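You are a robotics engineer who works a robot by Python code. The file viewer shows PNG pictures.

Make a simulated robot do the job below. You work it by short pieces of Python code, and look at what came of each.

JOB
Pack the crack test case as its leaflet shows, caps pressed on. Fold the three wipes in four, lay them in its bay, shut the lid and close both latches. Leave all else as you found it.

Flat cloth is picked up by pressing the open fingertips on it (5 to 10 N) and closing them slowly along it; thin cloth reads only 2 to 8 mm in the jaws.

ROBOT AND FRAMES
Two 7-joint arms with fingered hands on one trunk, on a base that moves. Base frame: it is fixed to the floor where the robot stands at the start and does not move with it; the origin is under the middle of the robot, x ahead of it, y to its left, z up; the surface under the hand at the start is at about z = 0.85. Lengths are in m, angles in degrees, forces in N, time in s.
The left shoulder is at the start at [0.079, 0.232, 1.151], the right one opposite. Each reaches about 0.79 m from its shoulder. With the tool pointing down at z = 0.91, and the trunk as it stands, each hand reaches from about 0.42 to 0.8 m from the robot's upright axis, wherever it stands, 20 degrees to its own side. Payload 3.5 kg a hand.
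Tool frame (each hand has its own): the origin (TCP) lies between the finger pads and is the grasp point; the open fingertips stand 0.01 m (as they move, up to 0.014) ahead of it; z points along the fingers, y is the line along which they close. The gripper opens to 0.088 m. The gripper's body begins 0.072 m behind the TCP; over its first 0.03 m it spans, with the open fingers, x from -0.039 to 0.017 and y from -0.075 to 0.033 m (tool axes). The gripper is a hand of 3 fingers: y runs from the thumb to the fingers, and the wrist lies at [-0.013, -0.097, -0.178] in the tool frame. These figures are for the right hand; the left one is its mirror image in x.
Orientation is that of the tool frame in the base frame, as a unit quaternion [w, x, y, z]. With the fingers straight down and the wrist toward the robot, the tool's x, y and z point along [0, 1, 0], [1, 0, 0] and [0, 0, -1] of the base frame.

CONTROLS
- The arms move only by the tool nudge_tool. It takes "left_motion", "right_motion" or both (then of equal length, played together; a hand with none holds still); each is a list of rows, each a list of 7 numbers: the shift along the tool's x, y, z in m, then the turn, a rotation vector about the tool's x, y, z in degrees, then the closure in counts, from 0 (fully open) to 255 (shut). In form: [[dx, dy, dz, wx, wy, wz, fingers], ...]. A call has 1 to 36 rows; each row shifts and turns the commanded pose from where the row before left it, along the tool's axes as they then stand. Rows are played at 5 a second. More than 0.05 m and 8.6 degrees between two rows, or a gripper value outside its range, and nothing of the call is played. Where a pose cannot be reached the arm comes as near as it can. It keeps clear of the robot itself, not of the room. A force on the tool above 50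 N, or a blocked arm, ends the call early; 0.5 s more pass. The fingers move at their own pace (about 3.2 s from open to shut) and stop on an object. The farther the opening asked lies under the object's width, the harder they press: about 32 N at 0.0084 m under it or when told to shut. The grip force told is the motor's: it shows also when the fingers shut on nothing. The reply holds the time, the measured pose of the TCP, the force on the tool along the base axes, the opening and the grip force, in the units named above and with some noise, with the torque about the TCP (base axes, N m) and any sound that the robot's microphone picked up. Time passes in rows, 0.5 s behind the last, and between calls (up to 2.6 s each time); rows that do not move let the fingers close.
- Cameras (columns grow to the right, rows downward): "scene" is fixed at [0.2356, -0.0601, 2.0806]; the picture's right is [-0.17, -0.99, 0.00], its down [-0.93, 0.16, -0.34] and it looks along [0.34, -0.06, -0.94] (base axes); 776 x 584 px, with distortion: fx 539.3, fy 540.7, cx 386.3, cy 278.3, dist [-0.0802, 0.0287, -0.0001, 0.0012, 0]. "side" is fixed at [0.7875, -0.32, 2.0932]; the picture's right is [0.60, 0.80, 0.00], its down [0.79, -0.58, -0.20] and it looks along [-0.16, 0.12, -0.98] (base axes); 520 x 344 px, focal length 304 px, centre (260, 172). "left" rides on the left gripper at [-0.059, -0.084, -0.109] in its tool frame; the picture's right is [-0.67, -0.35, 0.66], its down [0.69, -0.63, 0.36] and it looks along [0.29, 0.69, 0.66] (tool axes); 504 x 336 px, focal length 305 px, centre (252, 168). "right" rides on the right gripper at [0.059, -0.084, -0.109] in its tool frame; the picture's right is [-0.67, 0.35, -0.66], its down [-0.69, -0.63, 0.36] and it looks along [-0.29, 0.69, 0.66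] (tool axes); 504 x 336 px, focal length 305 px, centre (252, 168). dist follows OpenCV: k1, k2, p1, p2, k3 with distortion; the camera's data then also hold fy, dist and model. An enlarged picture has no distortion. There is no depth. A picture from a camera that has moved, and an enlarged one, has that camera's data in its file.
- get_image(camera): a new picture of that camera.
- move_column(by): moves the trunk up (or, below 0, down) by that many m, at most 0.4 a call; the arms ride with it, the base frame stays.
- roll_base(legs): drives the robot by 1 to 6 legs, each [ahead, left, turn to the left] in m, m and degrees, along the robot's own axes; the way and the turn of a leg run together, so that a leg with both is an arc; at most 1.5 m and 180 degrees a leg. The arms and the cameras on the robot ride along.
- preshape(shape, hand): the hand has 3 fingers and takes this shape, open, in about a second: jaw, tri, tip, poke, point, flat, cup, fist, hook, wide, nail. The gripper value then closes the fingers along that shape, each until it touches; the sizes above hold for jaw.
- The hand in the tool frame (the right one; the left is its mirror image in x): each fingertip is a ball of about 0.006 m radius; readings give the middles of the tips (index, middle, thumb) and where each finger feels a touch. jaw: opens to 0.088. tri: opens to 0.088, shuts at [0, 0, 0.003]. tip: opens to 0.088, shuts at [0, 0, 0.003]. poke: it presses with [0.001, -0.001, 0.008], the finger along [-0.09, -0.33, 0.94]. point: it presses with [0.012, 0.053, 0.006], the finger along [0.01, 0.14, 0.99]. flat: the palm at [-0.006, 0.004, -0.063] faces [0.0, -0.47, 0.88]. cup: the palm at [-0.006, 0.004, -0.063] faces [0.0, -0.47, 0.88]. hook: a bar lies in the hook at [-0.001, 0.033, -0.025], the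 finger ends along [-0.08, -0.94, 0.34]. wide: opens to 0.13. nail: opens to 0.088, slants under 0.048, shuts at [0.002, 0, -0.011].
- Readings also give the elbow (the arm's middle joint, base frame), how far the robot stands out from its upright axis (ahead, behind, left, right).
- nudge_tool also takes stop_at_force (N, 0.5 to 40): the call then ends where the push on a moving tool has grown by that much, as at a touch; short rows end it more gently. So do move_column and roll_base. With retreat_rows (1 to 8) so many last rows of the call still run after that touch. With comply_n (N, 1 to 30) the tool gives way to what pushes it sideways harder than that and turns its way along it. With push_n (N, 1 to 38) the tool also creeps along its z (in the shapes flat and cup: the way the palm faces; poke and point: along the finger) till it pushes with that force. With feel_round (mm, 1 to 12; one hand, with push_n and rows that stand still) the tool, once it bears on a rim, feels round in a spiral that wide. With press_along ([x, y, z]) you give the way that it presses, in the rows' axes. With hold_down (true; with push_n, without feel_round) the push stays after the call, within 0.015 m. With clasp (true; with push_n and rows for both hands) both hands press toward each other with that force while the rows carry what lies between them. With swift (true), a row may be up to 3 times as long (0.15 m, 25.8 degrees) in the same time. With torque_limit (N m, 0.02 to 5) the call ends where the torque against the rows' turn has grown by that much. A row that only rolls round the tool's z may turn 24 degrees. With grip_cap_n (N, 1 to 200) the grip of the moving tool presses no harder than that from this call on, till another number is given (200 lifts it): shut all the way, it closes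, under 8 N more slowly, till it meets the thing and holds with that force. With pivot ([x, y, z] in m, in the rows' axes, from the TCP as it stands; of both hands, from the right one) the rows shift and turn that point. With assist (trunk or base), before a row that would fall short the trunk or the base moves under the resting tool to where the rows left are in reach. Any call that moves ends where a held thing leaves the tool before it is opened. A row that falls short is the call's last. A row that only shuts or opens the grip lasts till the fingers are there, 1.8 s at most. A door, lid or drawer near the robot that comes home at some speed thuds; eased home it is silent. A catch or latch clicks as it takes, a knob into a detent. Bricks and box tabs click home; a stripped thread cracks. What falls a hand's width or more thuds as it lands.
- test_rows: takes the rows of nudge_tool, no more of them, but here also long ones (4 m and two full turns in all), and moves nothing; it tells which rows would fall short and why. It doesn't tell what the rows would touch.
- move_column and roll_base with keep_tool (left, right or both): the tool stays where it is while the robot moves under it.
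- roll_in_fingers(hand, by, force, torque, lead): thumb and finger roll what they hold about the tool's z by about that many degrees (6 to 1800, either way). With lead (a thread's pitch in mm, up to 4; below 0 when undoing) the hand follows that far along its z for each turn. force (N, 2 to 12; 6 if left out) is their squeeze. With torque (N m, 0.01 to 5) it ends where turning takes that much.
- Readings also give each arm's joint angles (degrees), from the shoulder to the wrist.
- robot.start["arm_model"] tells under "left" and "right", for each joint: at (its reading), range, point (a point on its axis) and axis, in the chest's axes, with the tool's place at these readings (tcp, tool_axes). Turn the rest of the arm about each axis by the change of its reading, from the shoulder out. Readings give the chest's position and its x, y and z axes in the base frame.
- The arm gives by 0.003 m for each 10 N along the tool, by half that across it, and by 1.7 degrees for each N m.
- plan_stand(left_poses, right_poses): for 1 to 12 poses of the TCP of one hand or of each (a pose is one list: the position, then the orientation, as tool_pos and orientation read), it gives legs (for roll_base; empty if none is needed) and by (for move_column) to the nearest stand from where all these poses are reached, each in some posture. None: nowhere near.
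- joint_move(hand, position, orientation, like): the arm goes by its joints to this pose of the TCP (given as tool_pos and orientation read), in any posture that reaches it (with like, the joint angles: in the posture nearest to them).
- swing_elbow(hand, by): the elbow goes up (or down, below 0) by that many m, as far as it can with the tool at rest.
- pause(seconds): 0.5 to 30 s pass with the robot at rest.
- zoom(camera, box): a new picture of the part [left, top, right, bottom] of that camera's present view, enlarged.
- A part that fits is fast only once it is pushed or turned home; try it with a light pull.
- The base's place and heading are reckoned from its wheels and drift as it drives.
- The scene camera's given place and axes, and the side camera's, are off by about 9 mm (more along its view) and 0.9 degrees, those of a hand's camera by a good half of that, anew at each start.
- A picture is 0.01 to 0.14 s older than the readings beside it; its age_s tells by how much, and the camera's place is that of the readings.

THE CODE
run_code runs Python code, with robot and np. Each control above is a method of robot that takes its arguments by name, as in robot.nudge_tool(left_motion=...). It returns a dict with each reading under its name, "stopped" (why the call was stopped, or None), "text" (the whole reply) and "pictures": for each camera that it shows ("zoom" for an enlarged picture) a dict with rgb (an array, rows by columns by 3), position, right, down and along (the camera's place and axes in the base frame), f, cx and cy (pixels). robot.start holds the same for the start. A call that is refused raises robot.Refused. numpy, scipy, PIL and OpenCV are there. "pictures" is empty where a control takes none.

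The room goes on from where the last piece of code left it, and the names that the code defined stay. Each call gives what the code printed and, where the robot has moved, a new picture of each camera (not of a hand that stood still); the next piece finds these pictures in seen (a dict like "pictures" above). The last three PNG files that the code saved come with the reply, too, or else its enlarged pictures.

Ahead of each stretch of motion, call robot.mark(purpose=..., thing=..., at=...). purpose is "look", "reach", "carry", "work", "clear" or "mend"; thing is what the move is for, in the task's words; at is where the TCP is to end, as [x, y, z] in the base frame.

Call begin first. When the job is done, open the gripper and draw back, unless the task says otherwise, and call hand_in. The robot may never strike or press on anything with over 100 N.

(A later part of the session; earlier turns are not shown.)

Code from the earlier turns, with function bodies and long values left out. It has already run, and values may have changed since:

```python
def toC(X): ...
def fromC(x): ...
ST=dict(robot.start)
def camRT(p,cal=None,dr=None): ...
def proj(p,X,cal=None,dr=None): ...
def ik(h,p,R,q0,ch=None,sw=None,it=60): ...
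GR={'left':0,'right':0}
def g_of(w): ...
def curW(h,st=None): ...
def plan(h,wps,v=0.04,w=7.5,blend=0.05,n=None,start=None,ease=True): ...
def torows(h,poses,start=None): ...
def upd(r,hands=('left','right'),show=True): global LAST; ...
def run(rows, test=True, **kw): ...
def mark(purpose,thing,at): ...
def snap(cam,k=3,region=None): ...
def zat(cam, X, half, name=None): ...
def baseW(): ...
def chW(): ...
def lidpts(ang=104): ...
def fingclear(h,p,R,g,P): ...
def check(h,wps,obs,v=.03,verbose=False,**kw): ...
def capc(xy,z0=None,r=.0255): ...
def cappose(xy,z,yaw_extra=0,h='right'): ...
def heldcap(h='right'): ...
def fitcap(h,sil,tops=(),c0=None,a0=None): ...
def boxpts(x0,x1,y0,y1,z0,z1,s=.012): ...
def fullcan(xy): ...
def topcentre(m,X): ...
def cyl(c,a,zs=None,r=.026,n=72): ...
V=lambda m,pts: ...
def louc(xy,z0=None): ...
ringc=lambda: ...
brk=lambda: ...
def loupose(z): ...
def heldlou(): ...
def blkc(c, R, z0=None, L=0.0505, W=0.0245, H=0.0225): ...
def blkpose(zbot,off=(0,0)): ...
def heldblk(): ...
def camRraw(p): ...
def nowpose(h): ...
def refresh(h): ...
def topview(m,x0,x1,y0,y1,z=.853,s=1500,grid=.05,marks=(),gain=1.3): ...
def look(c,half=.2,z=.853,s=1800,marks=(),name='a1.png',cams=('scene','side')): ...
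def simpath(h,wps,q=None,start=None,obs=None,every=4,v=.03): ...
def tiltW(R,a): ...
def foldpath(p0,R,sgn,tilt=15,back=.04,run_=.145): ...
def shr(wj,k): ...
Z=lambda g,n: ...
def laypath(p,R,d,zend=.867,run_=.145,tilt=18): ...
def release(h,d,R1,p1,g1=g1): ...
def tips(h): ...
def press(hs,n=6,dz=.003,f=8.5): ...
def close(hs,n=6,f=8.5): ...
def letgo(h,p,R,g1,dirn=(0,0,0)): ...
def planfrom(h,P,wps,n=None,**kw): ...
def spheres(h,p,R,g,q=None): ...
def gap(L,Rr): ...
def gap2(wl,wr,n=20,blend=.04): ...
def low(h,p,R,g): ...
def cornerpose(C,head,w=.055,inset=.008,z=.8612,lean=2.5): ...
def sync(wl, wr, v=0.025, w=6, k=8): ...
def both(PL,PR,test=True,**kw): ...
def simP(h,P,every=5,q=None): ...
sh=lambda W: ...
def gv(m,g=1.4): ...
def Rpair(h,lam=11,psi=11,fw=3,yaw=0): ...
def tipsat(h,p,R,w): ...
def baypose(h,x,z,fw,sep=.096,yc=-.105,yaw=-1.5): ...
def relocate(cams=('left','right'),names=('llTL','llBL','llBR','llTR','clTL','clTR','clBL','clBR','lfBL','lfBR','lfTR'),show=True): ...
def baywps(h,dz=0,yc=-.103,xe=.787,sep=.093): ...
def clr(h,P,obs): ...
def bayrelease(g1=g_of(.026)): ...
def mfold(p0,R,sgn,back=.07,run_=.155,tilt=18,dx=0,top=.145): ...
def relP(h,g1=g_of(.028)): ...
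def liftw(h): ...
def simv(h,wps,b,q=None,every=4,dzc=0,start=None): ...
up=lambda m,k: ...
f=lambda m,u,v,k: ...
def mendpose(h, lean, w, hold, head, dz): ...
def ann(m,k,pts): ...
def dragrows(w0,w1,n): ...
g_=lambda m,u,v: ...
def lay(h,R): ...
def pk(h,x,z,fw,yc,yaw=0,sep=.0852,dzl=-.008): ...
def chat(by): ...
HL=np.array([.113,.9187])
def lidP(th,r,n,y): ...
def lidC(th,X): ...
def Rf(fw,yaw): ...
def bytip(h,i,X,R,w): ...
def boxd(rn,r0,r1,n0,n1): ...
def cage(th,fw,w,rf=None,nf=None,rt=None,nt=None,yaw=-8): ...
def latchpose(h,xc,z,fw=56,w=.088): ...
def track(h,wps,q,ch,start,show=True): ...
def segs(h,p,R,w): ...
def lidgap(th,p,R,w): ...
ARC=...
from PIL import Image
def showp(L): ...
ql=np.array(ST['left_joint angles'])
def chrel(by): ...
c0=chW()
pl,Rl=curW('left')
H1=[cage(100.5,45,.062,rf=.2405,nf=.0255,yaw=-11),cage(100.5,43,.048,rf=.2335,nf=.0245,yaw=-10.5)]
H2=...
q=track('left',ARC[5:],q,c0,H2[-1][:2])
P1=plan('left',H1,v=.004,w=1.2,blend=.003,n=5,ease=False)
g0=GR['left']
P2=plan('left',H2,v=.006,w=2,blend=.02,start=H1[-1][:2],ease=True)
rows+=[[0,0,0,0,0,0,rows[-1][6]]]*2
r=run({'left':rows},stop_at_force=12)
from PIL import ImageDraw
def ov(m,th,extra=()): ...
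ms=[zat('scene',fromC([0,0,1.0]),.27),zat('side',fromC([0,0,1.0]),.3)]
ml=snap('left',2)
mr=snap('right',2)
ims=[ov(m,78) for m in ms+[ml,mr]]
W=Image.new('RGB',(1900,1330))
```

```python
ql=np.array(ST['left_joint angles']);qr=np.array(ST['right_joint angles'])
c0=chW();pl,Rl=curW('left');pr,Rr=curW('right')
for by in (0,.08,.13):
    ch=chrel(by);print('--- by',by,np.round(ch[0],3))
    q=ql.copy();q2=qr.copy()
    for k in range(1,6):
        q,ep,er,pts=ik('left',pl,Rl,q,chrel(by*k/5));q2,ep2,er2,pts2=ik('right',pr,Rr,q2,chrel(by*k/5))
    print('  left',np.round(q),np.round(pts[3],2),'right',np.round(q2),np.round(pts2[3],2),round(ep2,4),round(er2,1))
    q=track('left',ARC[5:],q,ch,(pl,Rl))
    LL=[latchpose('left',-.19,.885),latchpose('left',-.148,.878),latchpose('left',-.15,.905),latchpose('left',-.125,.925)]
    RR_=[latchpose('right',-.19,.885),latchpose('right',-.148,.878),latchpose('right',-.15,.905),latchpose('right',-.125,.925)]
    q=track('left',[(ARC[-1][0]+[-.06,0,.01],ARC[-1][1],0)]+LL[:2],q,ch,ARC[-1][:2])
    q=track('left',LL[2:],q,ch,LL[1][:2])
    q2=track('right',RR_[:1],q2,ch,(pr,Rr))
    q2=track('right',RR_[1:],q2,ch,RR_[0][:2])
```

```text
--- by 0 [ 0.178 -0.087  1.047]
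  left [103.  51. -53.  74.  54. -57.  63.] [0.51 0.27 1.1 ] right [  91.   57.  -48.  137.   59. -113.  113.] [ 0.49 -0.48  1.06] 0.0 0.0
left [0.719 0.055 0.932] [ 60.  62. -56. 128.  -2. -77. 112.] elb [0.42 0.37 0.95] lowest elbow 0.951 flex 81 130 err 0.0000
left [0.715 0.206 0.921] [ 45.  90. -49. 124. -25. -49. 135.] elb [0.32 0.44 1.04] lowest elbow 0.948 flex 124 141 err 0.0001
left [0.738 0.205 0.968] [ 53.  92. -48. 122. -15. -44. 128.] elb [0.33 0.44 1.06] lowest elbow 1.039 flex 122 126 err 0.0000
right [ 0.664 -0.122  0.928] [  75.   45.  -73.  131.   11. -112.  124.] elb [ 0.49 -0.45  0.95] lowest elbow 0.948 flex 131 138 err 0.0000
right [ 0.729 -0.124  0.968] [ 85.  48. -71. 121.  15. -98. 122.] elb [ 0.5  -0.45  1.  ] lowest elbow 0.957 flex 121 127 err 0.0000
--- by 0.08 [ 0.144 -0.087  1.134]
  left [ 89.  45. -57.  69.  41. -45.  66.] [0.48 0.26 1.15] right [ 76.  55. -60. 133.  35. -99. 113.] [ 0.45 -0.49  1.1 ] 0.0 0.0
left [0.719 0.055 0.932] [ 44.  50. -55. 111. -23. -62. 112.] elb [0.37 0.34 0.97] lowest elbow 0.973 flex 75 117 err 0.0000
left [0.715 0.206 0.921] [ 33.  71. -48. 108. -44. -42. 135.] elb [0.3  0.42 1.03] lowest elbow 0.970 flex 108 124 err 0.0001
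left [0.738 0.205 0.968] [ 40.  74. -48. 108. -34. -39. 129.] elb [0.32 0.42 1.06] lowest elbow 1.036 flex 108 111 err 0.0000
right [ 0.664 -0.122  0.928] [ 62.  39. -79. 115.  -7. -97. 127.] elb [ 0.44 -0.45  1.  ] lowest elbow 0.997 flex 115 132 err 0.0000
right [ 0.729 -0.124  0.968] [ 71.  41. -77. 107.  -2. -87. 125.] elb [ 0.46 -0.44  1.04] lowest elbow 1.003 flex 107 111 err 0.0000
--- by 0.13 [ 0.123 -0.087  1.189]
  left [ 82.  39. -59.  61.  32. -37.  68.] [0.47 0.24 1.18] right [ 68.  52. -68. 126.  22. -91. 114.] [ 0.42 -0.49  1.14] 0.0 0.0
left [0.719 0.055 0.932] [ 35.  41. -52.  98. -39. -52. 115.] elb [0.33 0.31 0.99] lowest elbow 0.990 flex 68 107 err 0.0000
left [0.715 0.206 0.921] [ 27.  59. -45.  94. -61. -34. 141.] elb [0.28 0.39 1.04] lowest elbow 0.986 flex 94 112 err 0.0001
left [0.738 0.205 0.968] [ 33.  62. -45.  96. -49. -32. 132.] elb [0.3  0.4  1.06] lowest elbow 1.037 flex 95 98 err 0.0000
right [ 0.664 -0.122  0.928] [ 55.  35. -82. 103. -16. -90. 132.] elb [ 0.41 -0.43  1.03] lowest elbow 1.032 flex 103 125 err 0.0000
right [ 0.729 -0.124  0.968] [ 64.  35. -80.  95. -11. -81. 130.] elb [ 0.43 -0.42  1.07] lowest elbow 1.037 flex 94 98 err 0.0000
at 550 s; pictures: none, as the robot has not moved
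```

```python
mark('work','lid',ARC[-2][0])
r=upd(robot.move_column(by=.10,keep_tool='both'))
print(np.round(chW()[0],3), np.round(baseW(),4) if callable(baseW) else '')
assert r['stopped'] is None
P=plan('left',ARC[5:-1],v=.016,w=4,blend=.03)
rows=torows('left',P);print(len(rows))
simP('left',P,6)
for p,R,g in P[::3]:
    w=.088*(1-g/255);T=tipsat('left',p,R,w)
    c=toC((T[0]+T[1])/2);d=np.array([c[0]-HL[0],c[2]-HL[1]]);a2=np.degrees(np.arctan2(d[1],-d[0]))
    th=a2-5.3;print(round(th,1),lidgap(th,p,R,w),np.round(lidC(th,T[2]),3),np.round(lidC(th,T[0]),3))
```

```text
t 551.9 stopped: None
  left pos [0.9015 0.0518 1.1386] F [0.4, -0.4, 2.1] M [0.0, 0.07, 0.04] open 0.0312 grip 0.1 q [86.5, 43.4, -57.3, 66.9, 38.2, -42.9, 67.1] elb [0.475, 0.249, 1.161]
  right pos [ 0.6561 -0.1598  1.0737] F [-2.0, -0.1, -1.0] M [0.19, -0.22, -0.07] open 0.0822 grip 0.1 q [73.0, 53.6, -63.1, 131.0, 30.4, -97.3, 113.8] elb [0.426, -0.498, 1.116]
[ 0.136 -0.087  1.156] [ 0.1234 -0.0854 -0.2416]
20
l 5 [0.824 0.052 1.119] [ 76.  52. -53.  93.  32. -57.  81.] e0.000 elb [0.45 0.31 1.13]
l 11 [0.755 0.054 1.056] [ 60.  54. -50. 111.  14. -65.  94.] e0.000 elb [0.41 0.34 1.07]
l 17 [0.721 0.055 0.969] [ 45.  50. -52. 112. -16. -61. 106.] e0.000 elb [0.37 0.34 1.  ]
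l 19 [0.719 0.055 0.951] [ 42.  48. -53. 109. -23. -60. 110.] e0.000 elb [0.36 0.34 0.99]
76.3 [0.001, 0.008] [ 0.213 -0.015] [0.232 0.021]
65.2 [0.0011, 0.0056] [ 0.223 -0.012] [0.234 0.021]
53.6 [0.0013, 0.0067] [ 0.23  -0.012] [0.235 0.021]
42.1 [0.0011, 0.0086] [ 0.233 -0.013] [0.233 0.021]
30.8 [-0.0008, 0.0111] [ 0.235 -0.014] [0.23  0.021]
19.6 [-0.0034, 0.0139] [ 0.236 -0.017] [0.225 0.02 ]
9.2 [-0.0038, 0.0151] [ 0.237 -0.019] [0.219 0.02 ]
at 552 s; pictures: scene, side
```

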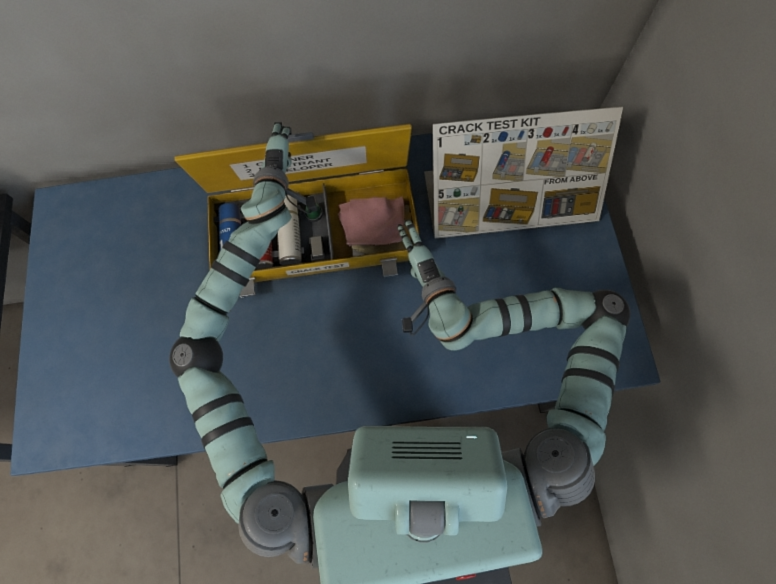

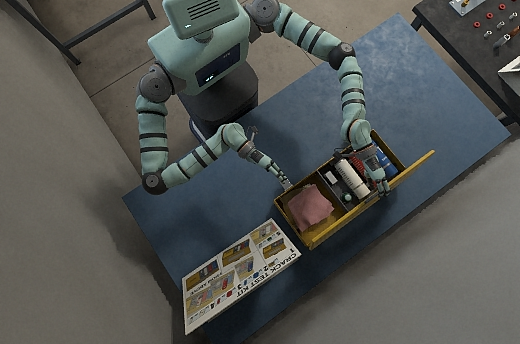

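```python
rows+=[[0,0,0,0,0,0,rows[-1][6]]]*2
r=run({'left':rows})
print([l for l in r['text'].split('\n') if 'touch' in l or 'sound' in l or 'mean' in l])
```

```text
t 556.4 stopped: None
  left pos [0.7182 0.0552 0.9508] F [0.4, -1.5, 0.7] M [0.15, 0.16, 0.45] open 0.032 grip 0.1 q [41.7, 48.3, -52.3, 110.0, -22.9, -59.6, 109.1] elb [0.357, 0.334, 0.99]
  >> left_touch: [-, -, [0.0001, -0.0227, -0.0097]] | left joints allow a turn about the tool's z of: [290.0, -100.0]
['left_mean force: [0.13, -1.81, 0.67]', 'left_touch: [-, -, [0.0001, -0.0227, -0.0097]]', 'right_mean force: [-1.04, 0.2, -1.36]']
at 556 s; pictures: scene, left, side
```

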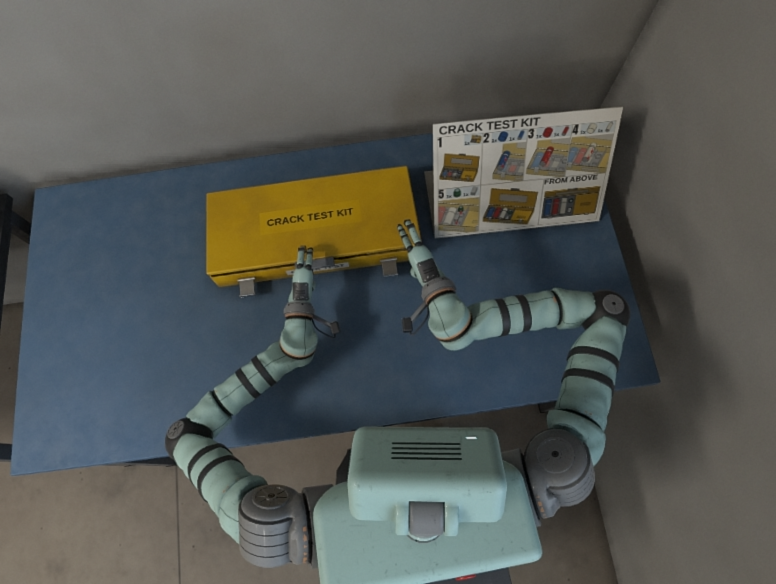

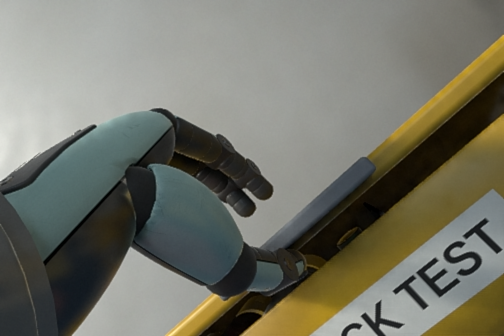

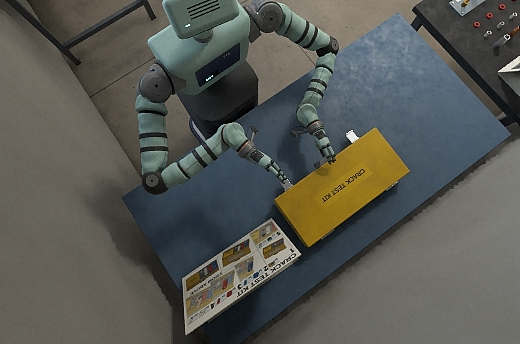

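```python
pe,Re,ge=ARC[-1]
mark('work','lid',pe)
P=plan('left',[(pe+[0,0,.002],Re,ge),(pe+[-.002,0,-.002],Re,g_of(.044))],v=.003,w=2,blend=.004)
rows=torows('left',P);rows+=[[0,0,0,0,0,0,rows[-1][6]]]*1;print(len(rows))
r=run({'left':rows})
print([l for l in r['text'].split('\n') if 'touch' in l or 'sound' in l or 'mean' in l])
```

```text
11
t 558.9 stopped: None
  left pos [0.7169 0.0551 0.931 ] F [1.0, -3.1, 3.1] M [0.1, 0.13, 0.63] open 0.0429 grip 0.1 q [40.3, 47.1, -53.8, 107.4, -29.0, -58.7, 112.8] elb [0.352, 0.33, 0.981]
  >> left joints allow a turn about the tool's z of: [290.0, -100.0]
[]
at 559 s; pictures: scene, left, side
```

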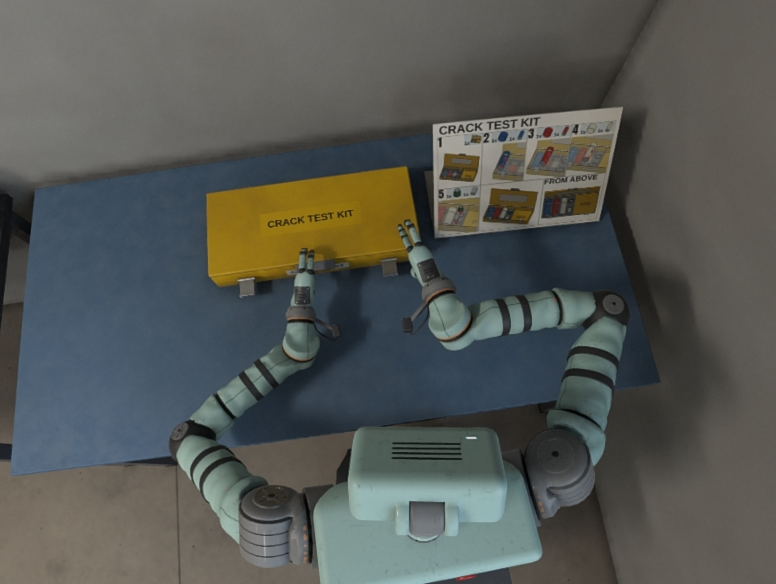

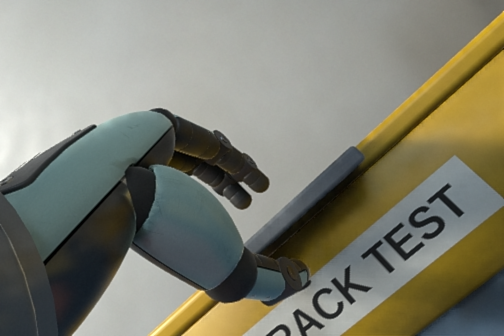

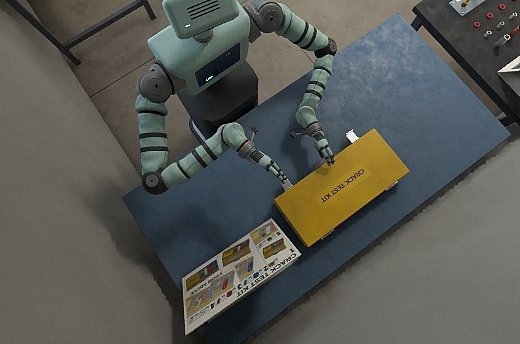

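```python
def latchov(m,s,ang=0):
    im=Image.fromarray(m['rgb']).convert('RGB');d=ImageDraw.Draw(im)
    a=np.radians(ang);u=np.array([-np.cos(a),0,np.sin(a)]);o=np.array([-.115,0,.891])
    P=[fromC(o+[0,s*.149,0]),fromC(o+u*.041+[0,s*.149,0]),fromC(o+u*.041+[0,s*.188,0]),fromC(o+[0,s*.188,0])]
    for x in P:
        uu,vv=proj(m,x);d.ellipse([uu-2,vv-2,uu+2,vv+2],outline=(255,0,0))
    return im
ims=[]
for s in (1,-1):
    for cam in ('scene','side'):
        m=zat(cam,fromC([-.125,s*.169,.9]),.05);ims.append(latchov(m,s))
W=Image.new('RGB',(1900,1420))
for k,i in enumerate(ims): W.paste(i.resize((950,int(950*i.size[1]/i.size[0])),Image.LANCZOS),((k%2)*950,(k//2)*710))
W.save('a1.png')
mr=snap('right',3);ml=snap('left',3)
latchov(mr,-1).save('a2.png');Image.fromarray(ml['rgb']).save('a3.png')
```

```text
at 559 s; pictures: a1.png, a2.png, a3.png
```

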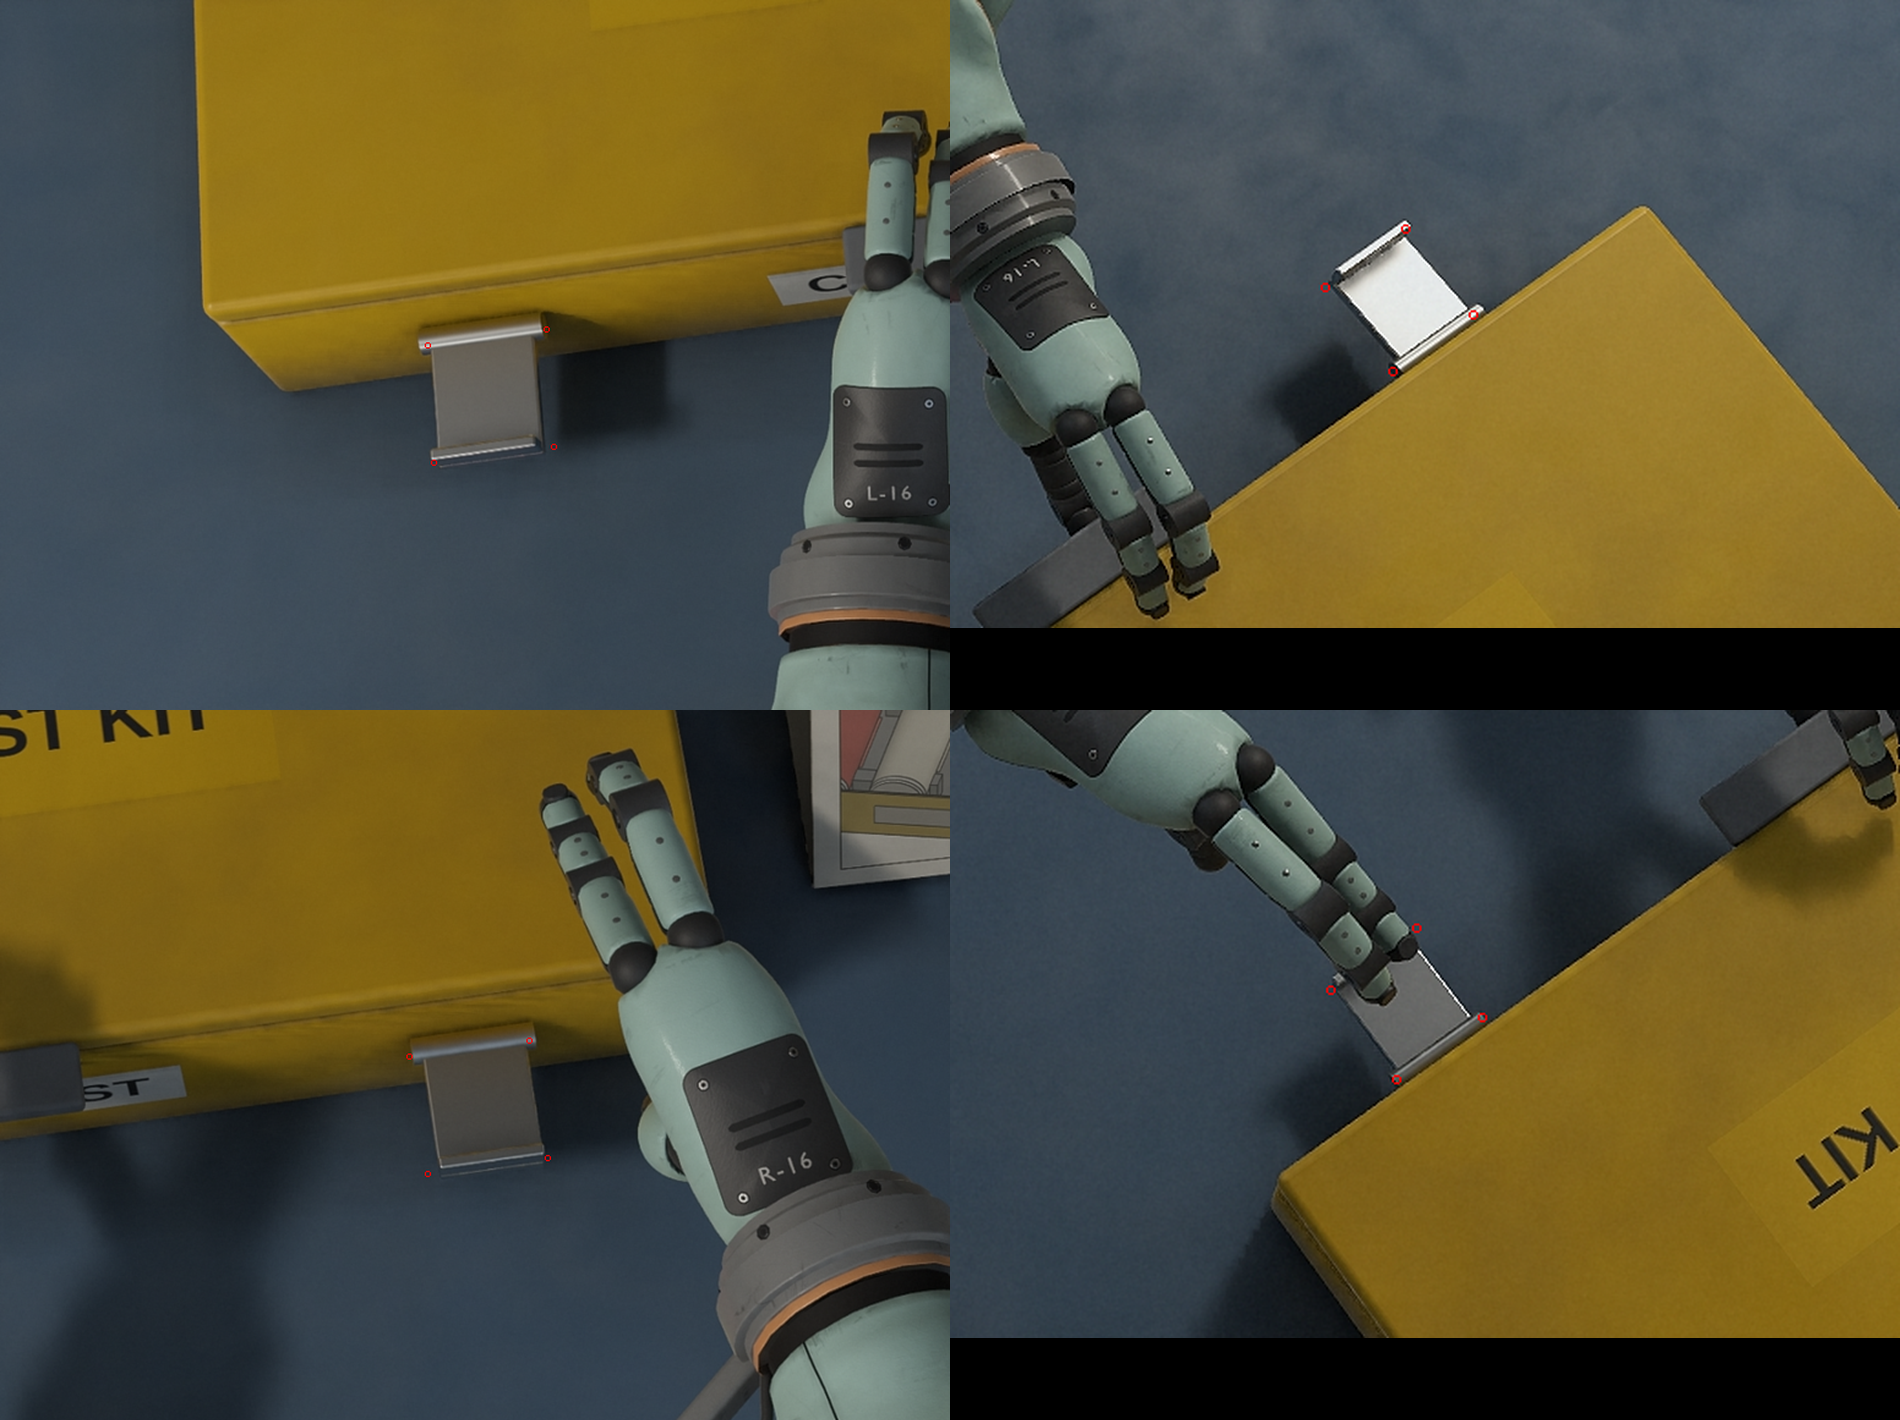

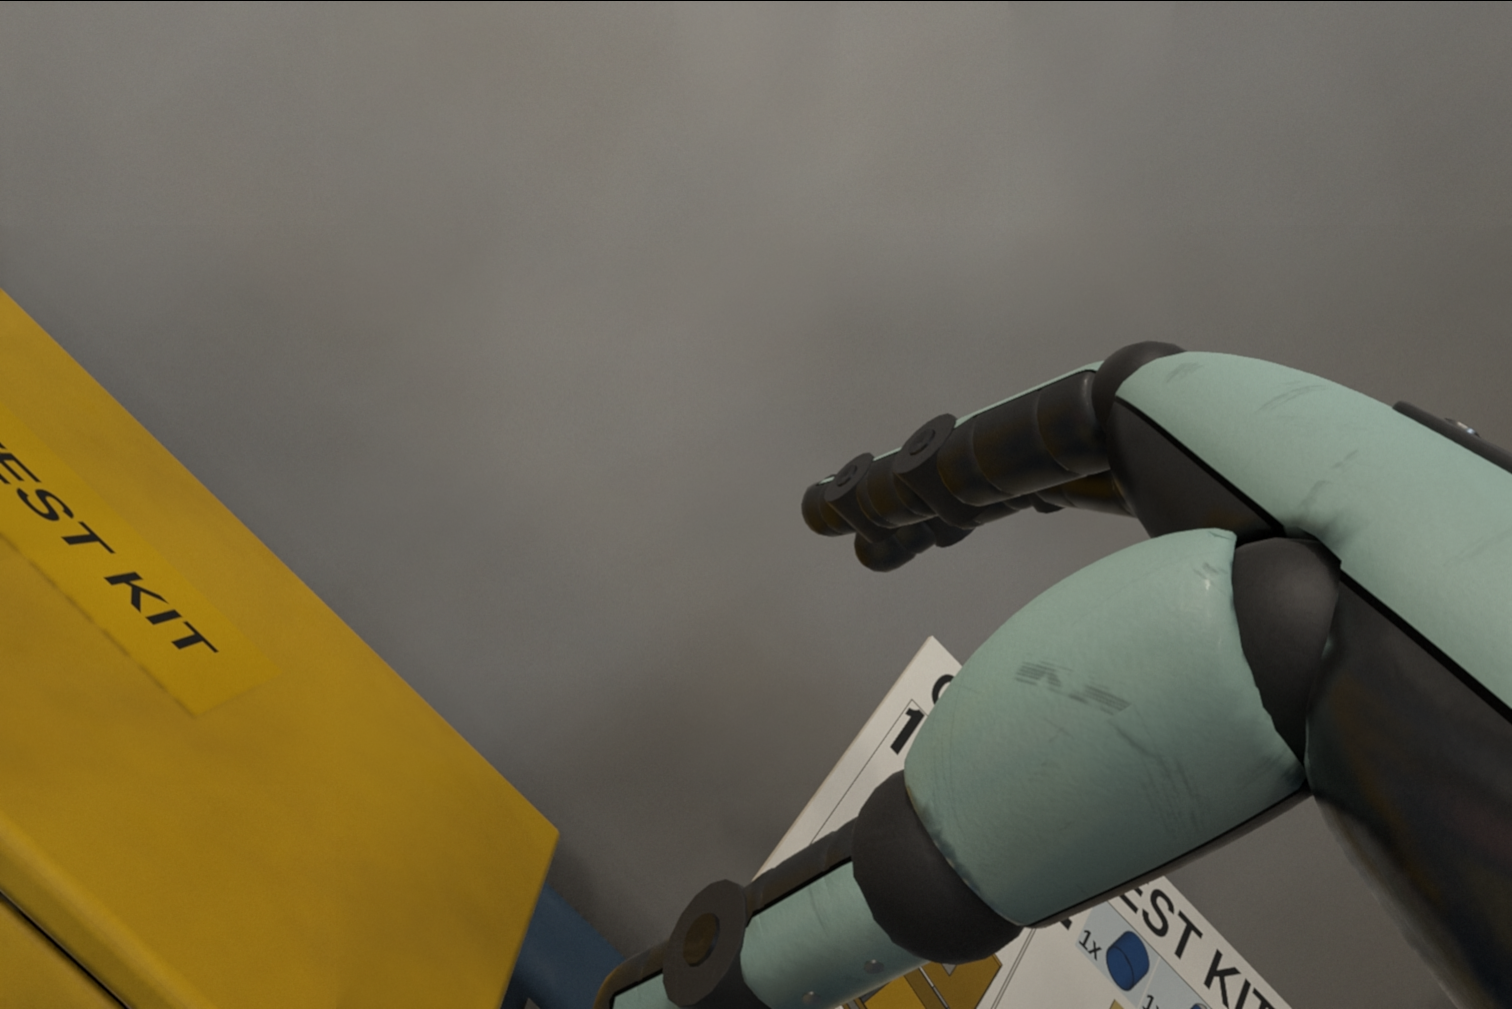

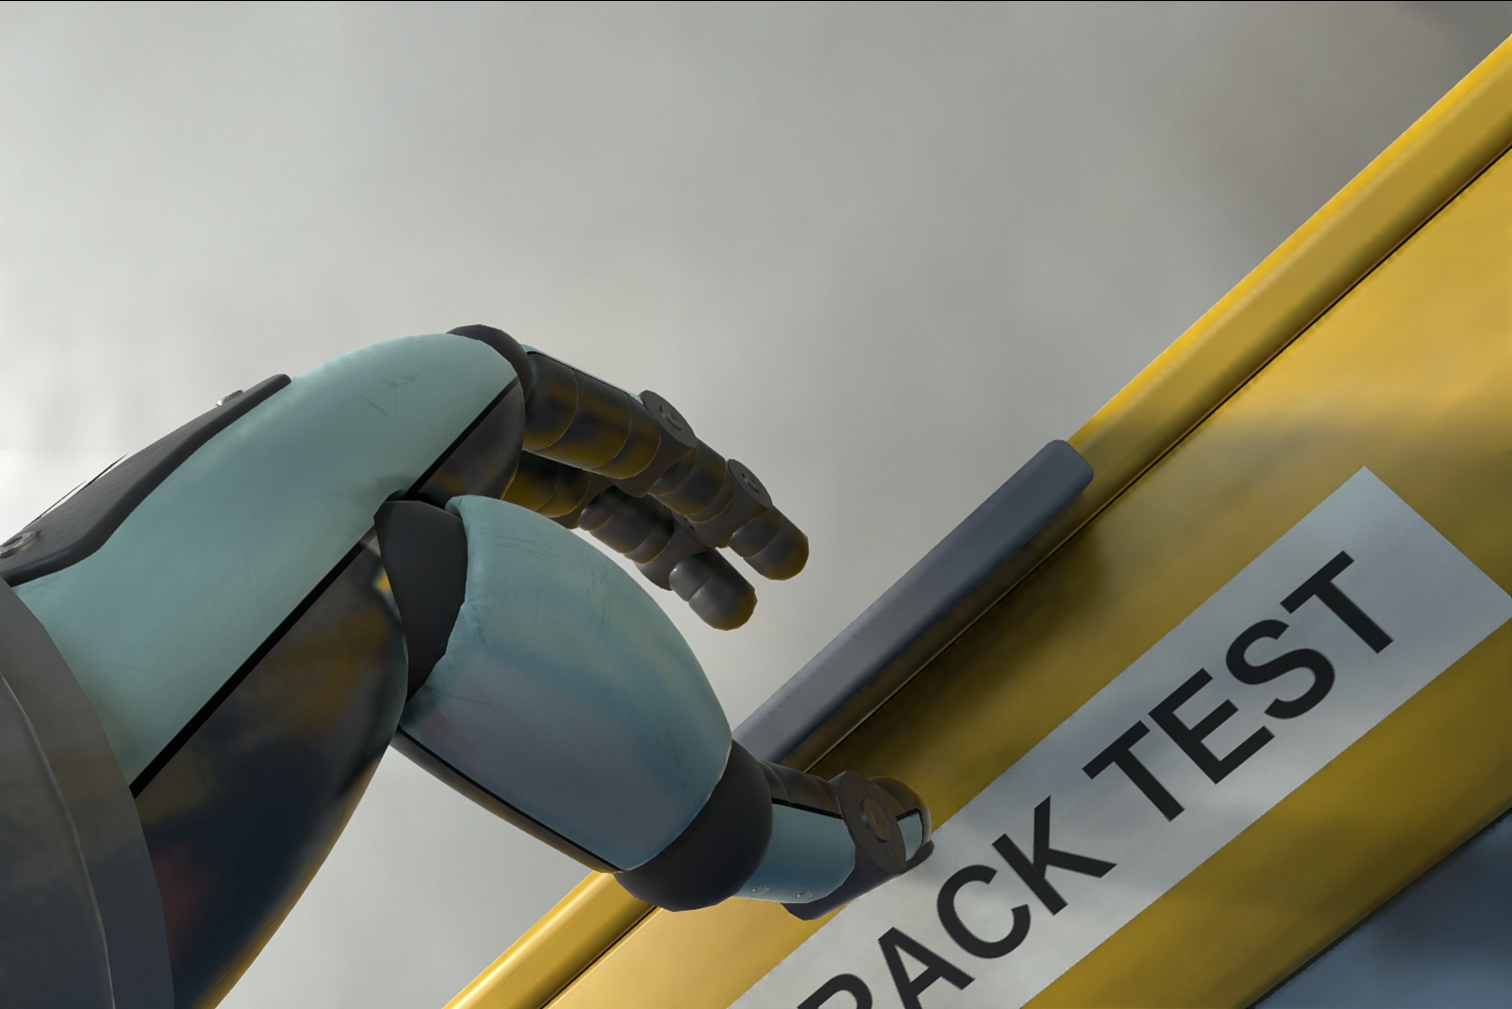

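```python
pl,Rl=curW('left');pr,Rr=curW('right')
LP=latchpose('left',-.178,.882);RP=latchpose('right',-.178,.882)
wl=[(pl+[-.012,0,-.001],Rl,g_of(.056)),(pl+[-.048,.012,.002],Rl,g_of(.088)),(LP[0]+[-.008,-.04,.004],LP[1],0),LP]
wr=[(RP[0]+[-.016,-.004,.04],RP[1],0),RP]
PL=plan('left',wl,v=.022,w=5,blend=.025);PR=plan('right',wr,v=.022,w=5,blend=.04,n=len(PL))
print(len(PL));simP('left',PL,4);simP('right',PR,4)
def box(x0,x1,y0,y1,z0,z1,d=.003):
    return np.array([fromC([x,y,z]) for x in np.linspace(x0,x1,max(2,int((x1-x0)/d)+1)) for y in np.linspace(y0,y1,max(2,int((y1-y0)/d)+1)) for z in np.linspace(z0,z1,max(2,int((z1-z0)/d)+1))])
OB3={'front':box(-.112,-.11,-.25,.25,.851,.936,.005),'top':box(-.11,-.03,-.25,.25,.935,.936,.006),'tab':box(-.1325,-.11,-.044,.044,.9237,.932),
 'lL':box(-.157,-.115,.151,.187,.889,.902),'lR':box(-.157,-.115,-.187,-.151,.889,.902)}
print(clr('left',PL,OB3));print(clr('right',PR,OB3))
for h,P in (('left',PL),('right',PR)):
    print([tuple(np.round(toC(tipsat(h,p,R,.088*(1-g/255))[2]),3)) for p,R,g in P][::2])
```

```text
16
l 3 [0.7   0.057 0.93 ] [ 38.  48. -54. 110. -29. -60. 113.] e0.000 elb [0.34 0.34 0.98]
l 7 [0.676 0.067 0.932] [ 35.  51. -53. 115. -29. -62. 113.] e0.000 elb [0.33 0.36 0.98]
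l 11 [0.675 0.141 0.93 ] [ 30.  63. -50. 115. -36. -52. 123.] e0.000 elb [0.29 0.4  1.02]
l 15 [0.685 0.207 0.925] [ 27.  70. -46. 109. -48. -42. 136.] e0.000 elb [0.27 0.42 1.04]
r 3 [ 0.657 -0.149  1.042] [ 69.  50. -68. 128.  18. -97. 117.] e0.000 elb [ 0.44 -0.48  1.09]
r 7 [ 0.659 -0.137  1.   ] [ 65.  45. -73. 122.   5. -97. 121.] e0.000 elb [ 0.43 -0.47  1.05]
r 11 [ 0.664 -0.126  0.957] [ 62.  40. -78. 115.  -6. -96. 127.] e0.000 elb [ 0.43 -0.45  1.03]
r 15 [ 0.676 -0.122  0.925] [ 61.  38. -81. 108. -11. -93. 130.] e0.000 elb [ 0.43 -0.44  1.02]
{'front': (0.012, 't', 0), 'top': (0.011, 'f', 0), 'tab': (0.009, 't', 0), 'lL': (0.014, 't', 15), 'lR': (0.152, 'cam', 0)}
{'front': (0.023, 'f', 15), 'top': (0.024, 'f', 15), 'tab': (0.108, 'f', 15), 'lL': (0.299, 'cam', 15), 'lR': (0.014, 't', 15)}
[(np.float64(-0.132), np.float64(0.016), np.float64(0.905)), (np.float64(-0.144), np.float64(0.016), np.float64(0.9)), (np.float64(-0.159), np.float64(0.02), np.float64(0.897)), (np.float64(-0.173), np.float64(0.024), np.float64(0.893)), (np.float64(-0.188), np.float64(0.039), np.float64(0.889)), (np.float64(-0.187), np.float64(0.082), np.float64(0.888)), (np.float64(-0.185), np.float64(0.124), np.float64(0.886)), (np.float64(-0.179), np.float64(0.161), np.float64(0.883))]
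[(np.float64(-0.205), np.float64(-0.208), np.float64(1.033)), (np.float64(-0.203), np.float64(-0.202), np.float64(1.013)), (np.float64(-0.201), np.float64(-0.195), np.float64(0.991)), (np.float64(-0.199), np.float64(-0.188), np.float64(0.969)), (np.float64(-0.196), np.float64(-0.181), np.float64(0.947)), (np.float64(-0.193), np.float64(-0.175), np.float64(0.925)), (np.float64(-0.187), np.float64(-0.171), np.float64(0.904)), (np.float64(-0.18), np.float64(-0.169), np.float64(0.886))]
at 559 s; pictures: none, as the robot has not moved
```

```python
mark('reach','latches',LP[0])
r=run({'left':torows('left',PL),'right':torows('right',PR)})
mr=snap('right',3);ml=snap('left',3)
latchov(ml,1).save('a2.png');latchov(mr,-1).save('a3.png')
for h in('left','right'): print(h,[np.round(toC(t),4) for t in tips(h)])
```

```text
t 563.3 stopped: None
  left pos [0.6847 0.2071 0.9243] F [1.4, -3.0, 1.8] M [0.07, -0.14, 0.38] open 0.0879 grip 0.0 q [25.6, 69.8, -44.9, 109.8, -47.5, -42.5, 135.4] elb [0.271, 0.417, 1.044]
  right pos [ 0.6767 -0.1229  0.925 ] F [-0.7, 2.0, -0.4] M [0.18, -0.2, -0.13] open 0.0822 grip 0.1 q [61.0, 37.8, -81.2, 108.3, -10.3, -93.0, 130.3] elb [0.42, -0.446, 1.018]
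  >> left joints allow a turn about the tool's z of: [130.0, -150.0] | right joints allow a turn about the tool's z of: [90.0, -180.0]
left [array([-0.1248,  0.155 ,  0.9651]), array([-0.1199,  0.1691,  0.9632]), array([-0.1806,  0.1697,  0.8821])]
right [array([-0.125 , -0.1552,  0.9599]), array([-0.1198, -0.1687,  0.9646]), array([-0.179 , -0.1705,  0.8828])]
at 563 s; pictures: scene, right, left, side, a2.png, a3.png
```

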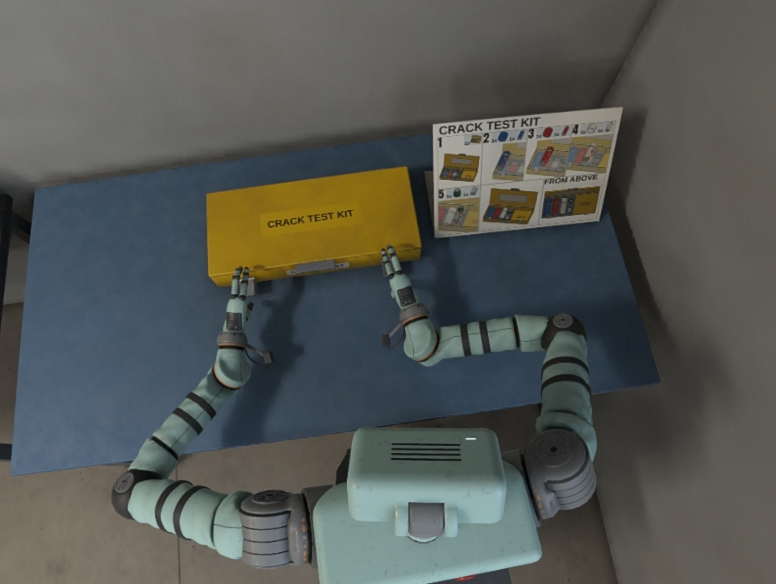

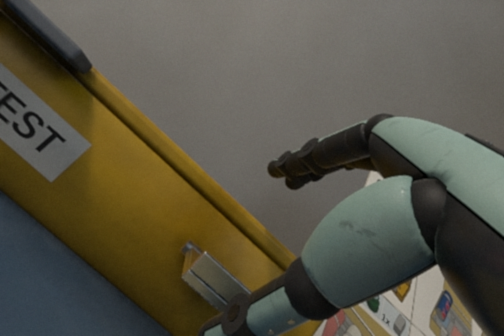

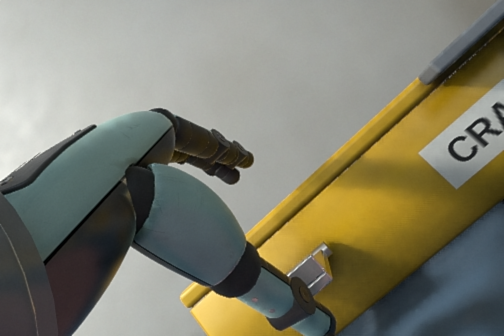

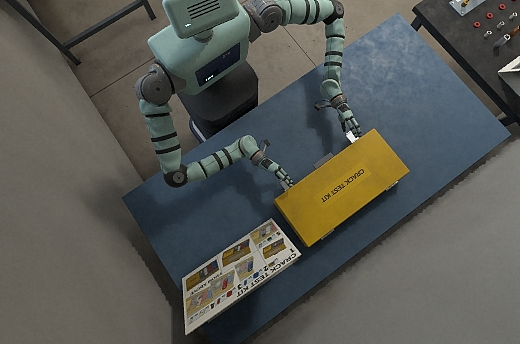

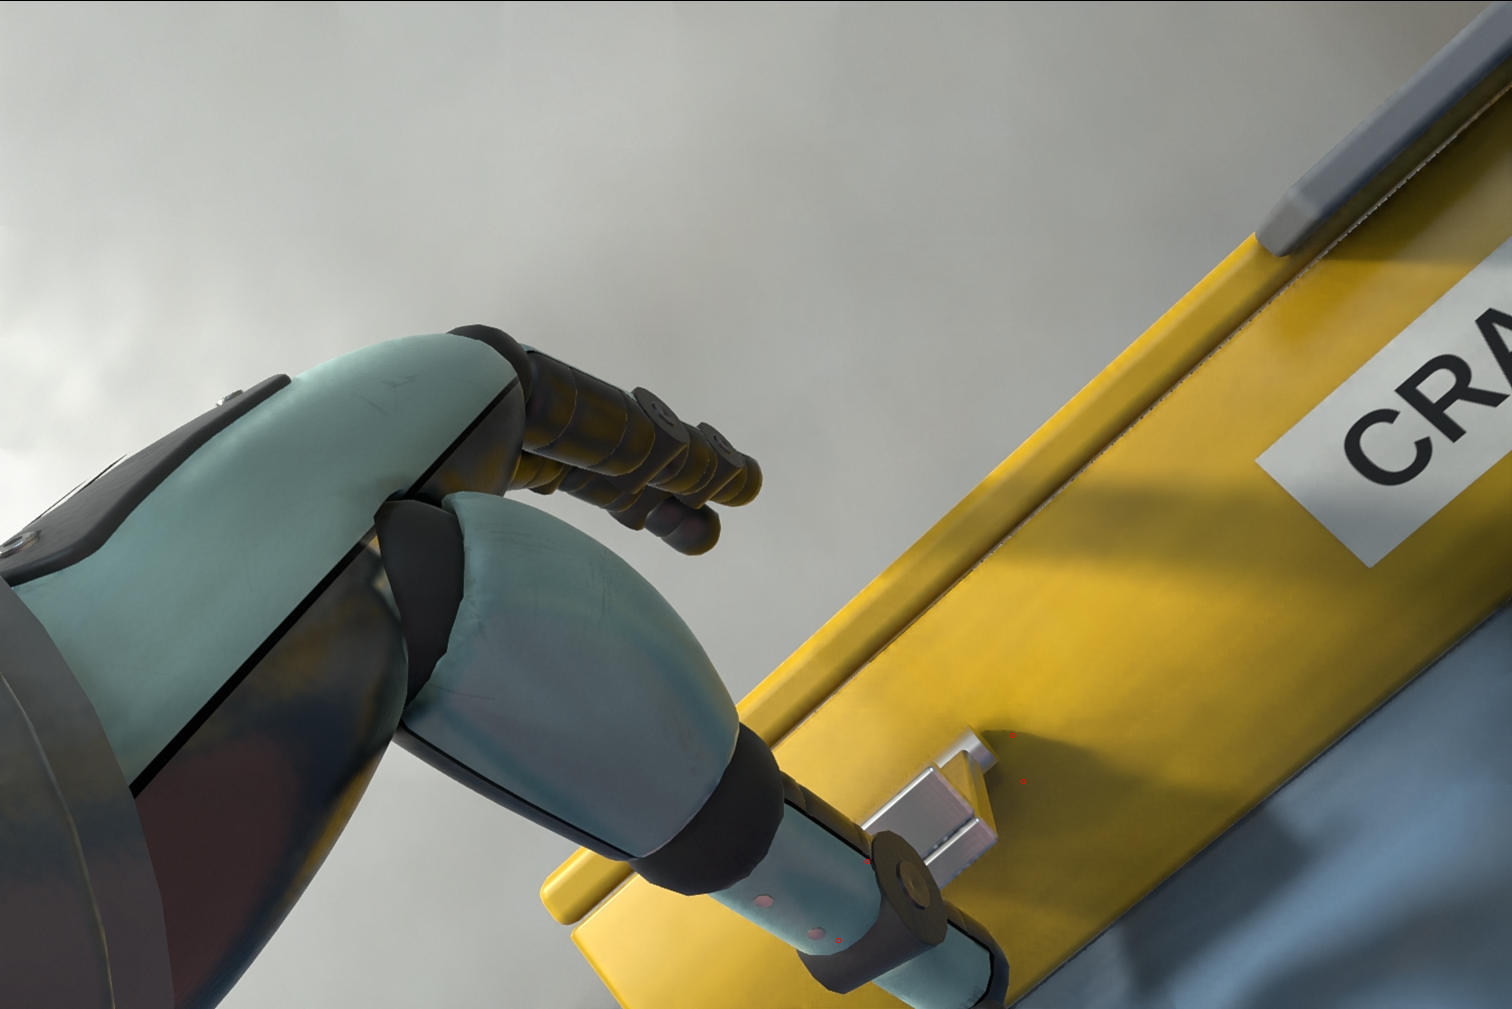

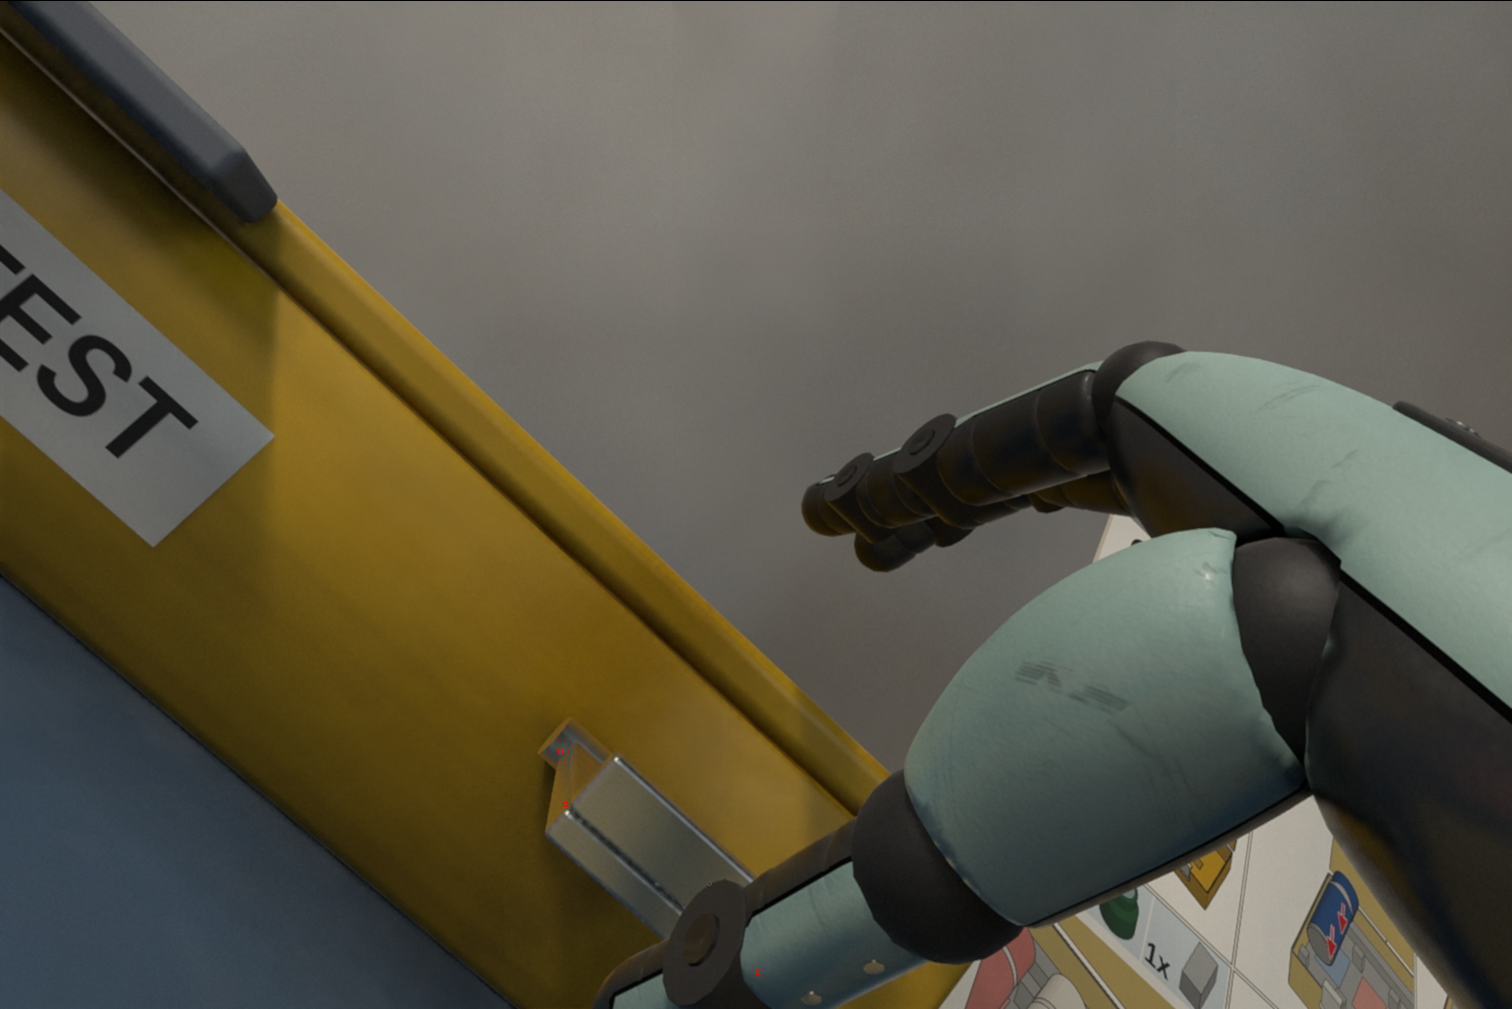

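```python
def onx(m,u,v,xc):
    R,o=camRT(m);d=R@np.array([(u-m['cx'])/m['f'],(v-m['cy'])/m['f'],1])
    a=toC(o);b=toC(o+d)-a;return np.round(a+b*(xc-a[0])/b[0],4)
print('right',np.round(toC(camRT(mr)[1]),3))
for n,u,v,xc in [('pin',555,738,-.115),('flap bot',547,833,-.156),('flap top',568,812,-.156),('hook top',616,757,-.156),('seam',560,545,-.11),('lidtop',600,518,-.111),('table',260,796,-.11)]: print(n,onx(mr,u,v,xc))
print('left',np.round(toC(camRT(ml)[1]),3))
for n,u,v,xc in [('pin',985,745,-.115),('flap bot',998,840,-.156),('flap top',977,819,-.156),('hook top',931,765,-.156),('seam',960,577,-.11),('lidtop',900,560,-.111),('table',1250,810,-.11),('corner',571,935,-.11)]: print(n,onx(ml,u,v,xc))
```

```text
right [-0.295 -0.124  0.913]
pin [-0.115  -0.1465  0.8921]
flap bot [-0.156  -0.1497  0.8864]
flap top [-0.156  -0.15    0.8904]
hook top [-0.156  -0.1499  0.9006]
seam [-0.11   -0.1221  0.9194]
lidtop [-0.111  -0.1241  0.9286]
table [-0.11   -0.1145  0.8503]
left [-0.305  0.133  0.919]
pin [-0.115   0.1542  0.8931]
flap bot [-0.156  0.158  0.887]
flap top [-0.156   0.1583  0.8913]
hook top [-0.156   0.1581  0.9018]
seam [-0.11    0.1351  0.9206]
lidtop [-0.111   0.1418  0.9315]
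table [-0.11    0.1254  0.852 ]
corner [-0.11    0.2521  0.9194]
at 563 s; pictures: none, as the robot has not moved
```

```python
YC={'left':.173,'right':-.168}
TT={h:np.array(ST[h+'_fingertips'])[2] for h in YC}
def lp(h,xc,z):
    s=1 if h=='left' else -1;R=Rf(56,-s*10);return fromC([xc,YC[h],z])-R@TT[h],R,0
pin=np.array([-.115,.8925])
path=[(-.163,.8745),(-.149,.872),(-.148,.880)]+[tuple(pin+.033*np.array([-np.cos(a),np.sin(a)])) for a in np.radians([0,15,30,45,60])]+[(-.1235,.9243)]
PP={h:plan(h,[lp(h,*x) for x in path],v=.005,w=3,blend=.004) for h in YC}
n=max(len(v) for v in PP.values());PP={h:plan(h,[lp(h,*x) for x in path],v=.005,w=3,blend=.004,n=n) for h in YC}
print(n,[tuple(float(v) for v in np.round(toC(p+R@TT['left'])[[0,2]],4)) for p,R,g in PP['left']])
for h in YC:
    print(h,clr(h,PP[h],{k:OB3[k] for k in('front','top','tab')}), 'lowest',min((lambda A:(A[:,2]-A[:,3]).min())(spheres(h,*x)[0]) for x in PP[h]).round(3));simP(h,PP[h],8)
```

```text
21 [(-0.1788, 0.8813), (-0.1754, 0.8799), (-0.1709, 0.8779), (-0.1664, 0.876), (-0.1617, 0.8744), (-0.1569, 0.8734), (-0.152, 0.8726), (-0.1486, 0.8754), (-0.1481, 0.8803), (-0.148, 0.8853), (-0.148, 0.8902), (-0.1476, 0.8951), (-0.1469, 0.9), (-0.1454, 0.9047), (-0.1432, 0.9091), (-0.1404, 0.9132), (-0.137, 0.9168), (-0.1331, 0.9198), (-0.1288, 0.9222), (-0.1253, 0.9236), (-0.1235, 0.9243)]
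left {'front': (0.002, 't', 20), 'top': (0.008, 't', 20), 'tab': (0.108, 'f', 0)} lowest 0.864
l 7 [0.717 0.209 0.918] [ 30.  65. -46. 101. -52. -38. 137.] e0.000 elb [0.29 0.41 1.03]
l 15 [0.725 0.209 0.955] [ 34.  69. -46. 105. -42. -37. 132.] e0.000 elb [0.3  0.42 1.05]
l 20 [0.742 0.209 0.967] [ 38.  69. -47. 102. -40. -35. 130.] e0.000 elb [0.31 0.41 1.06]
right {'front': (0.002, 't', 20), 'top': (0.009, 't', 20), 'tab': (0.104, 'f', 4)} lowest 0.864
r 7 [ 0.707 -0.121  0.918] [ 64.  36. -82. 100. -11. -87. 132.] e0.000 elb [ 0.44 -0.43  1.03]
r 15 [ 0.716 -0.122  0.956] [ 67.  38. -80. 104.  -7. -87. 129.] e0.000 elb [ 0.45 -0.43  1.05]
r 20 [ 0.732 -0.122  0.966] [ 69.  39. -79. 101.  -6. -84. 128.] e0.000 elb [ 0.45 -0.43  1.06]
at 563 s; pictures: none, as the robot has not moved
```

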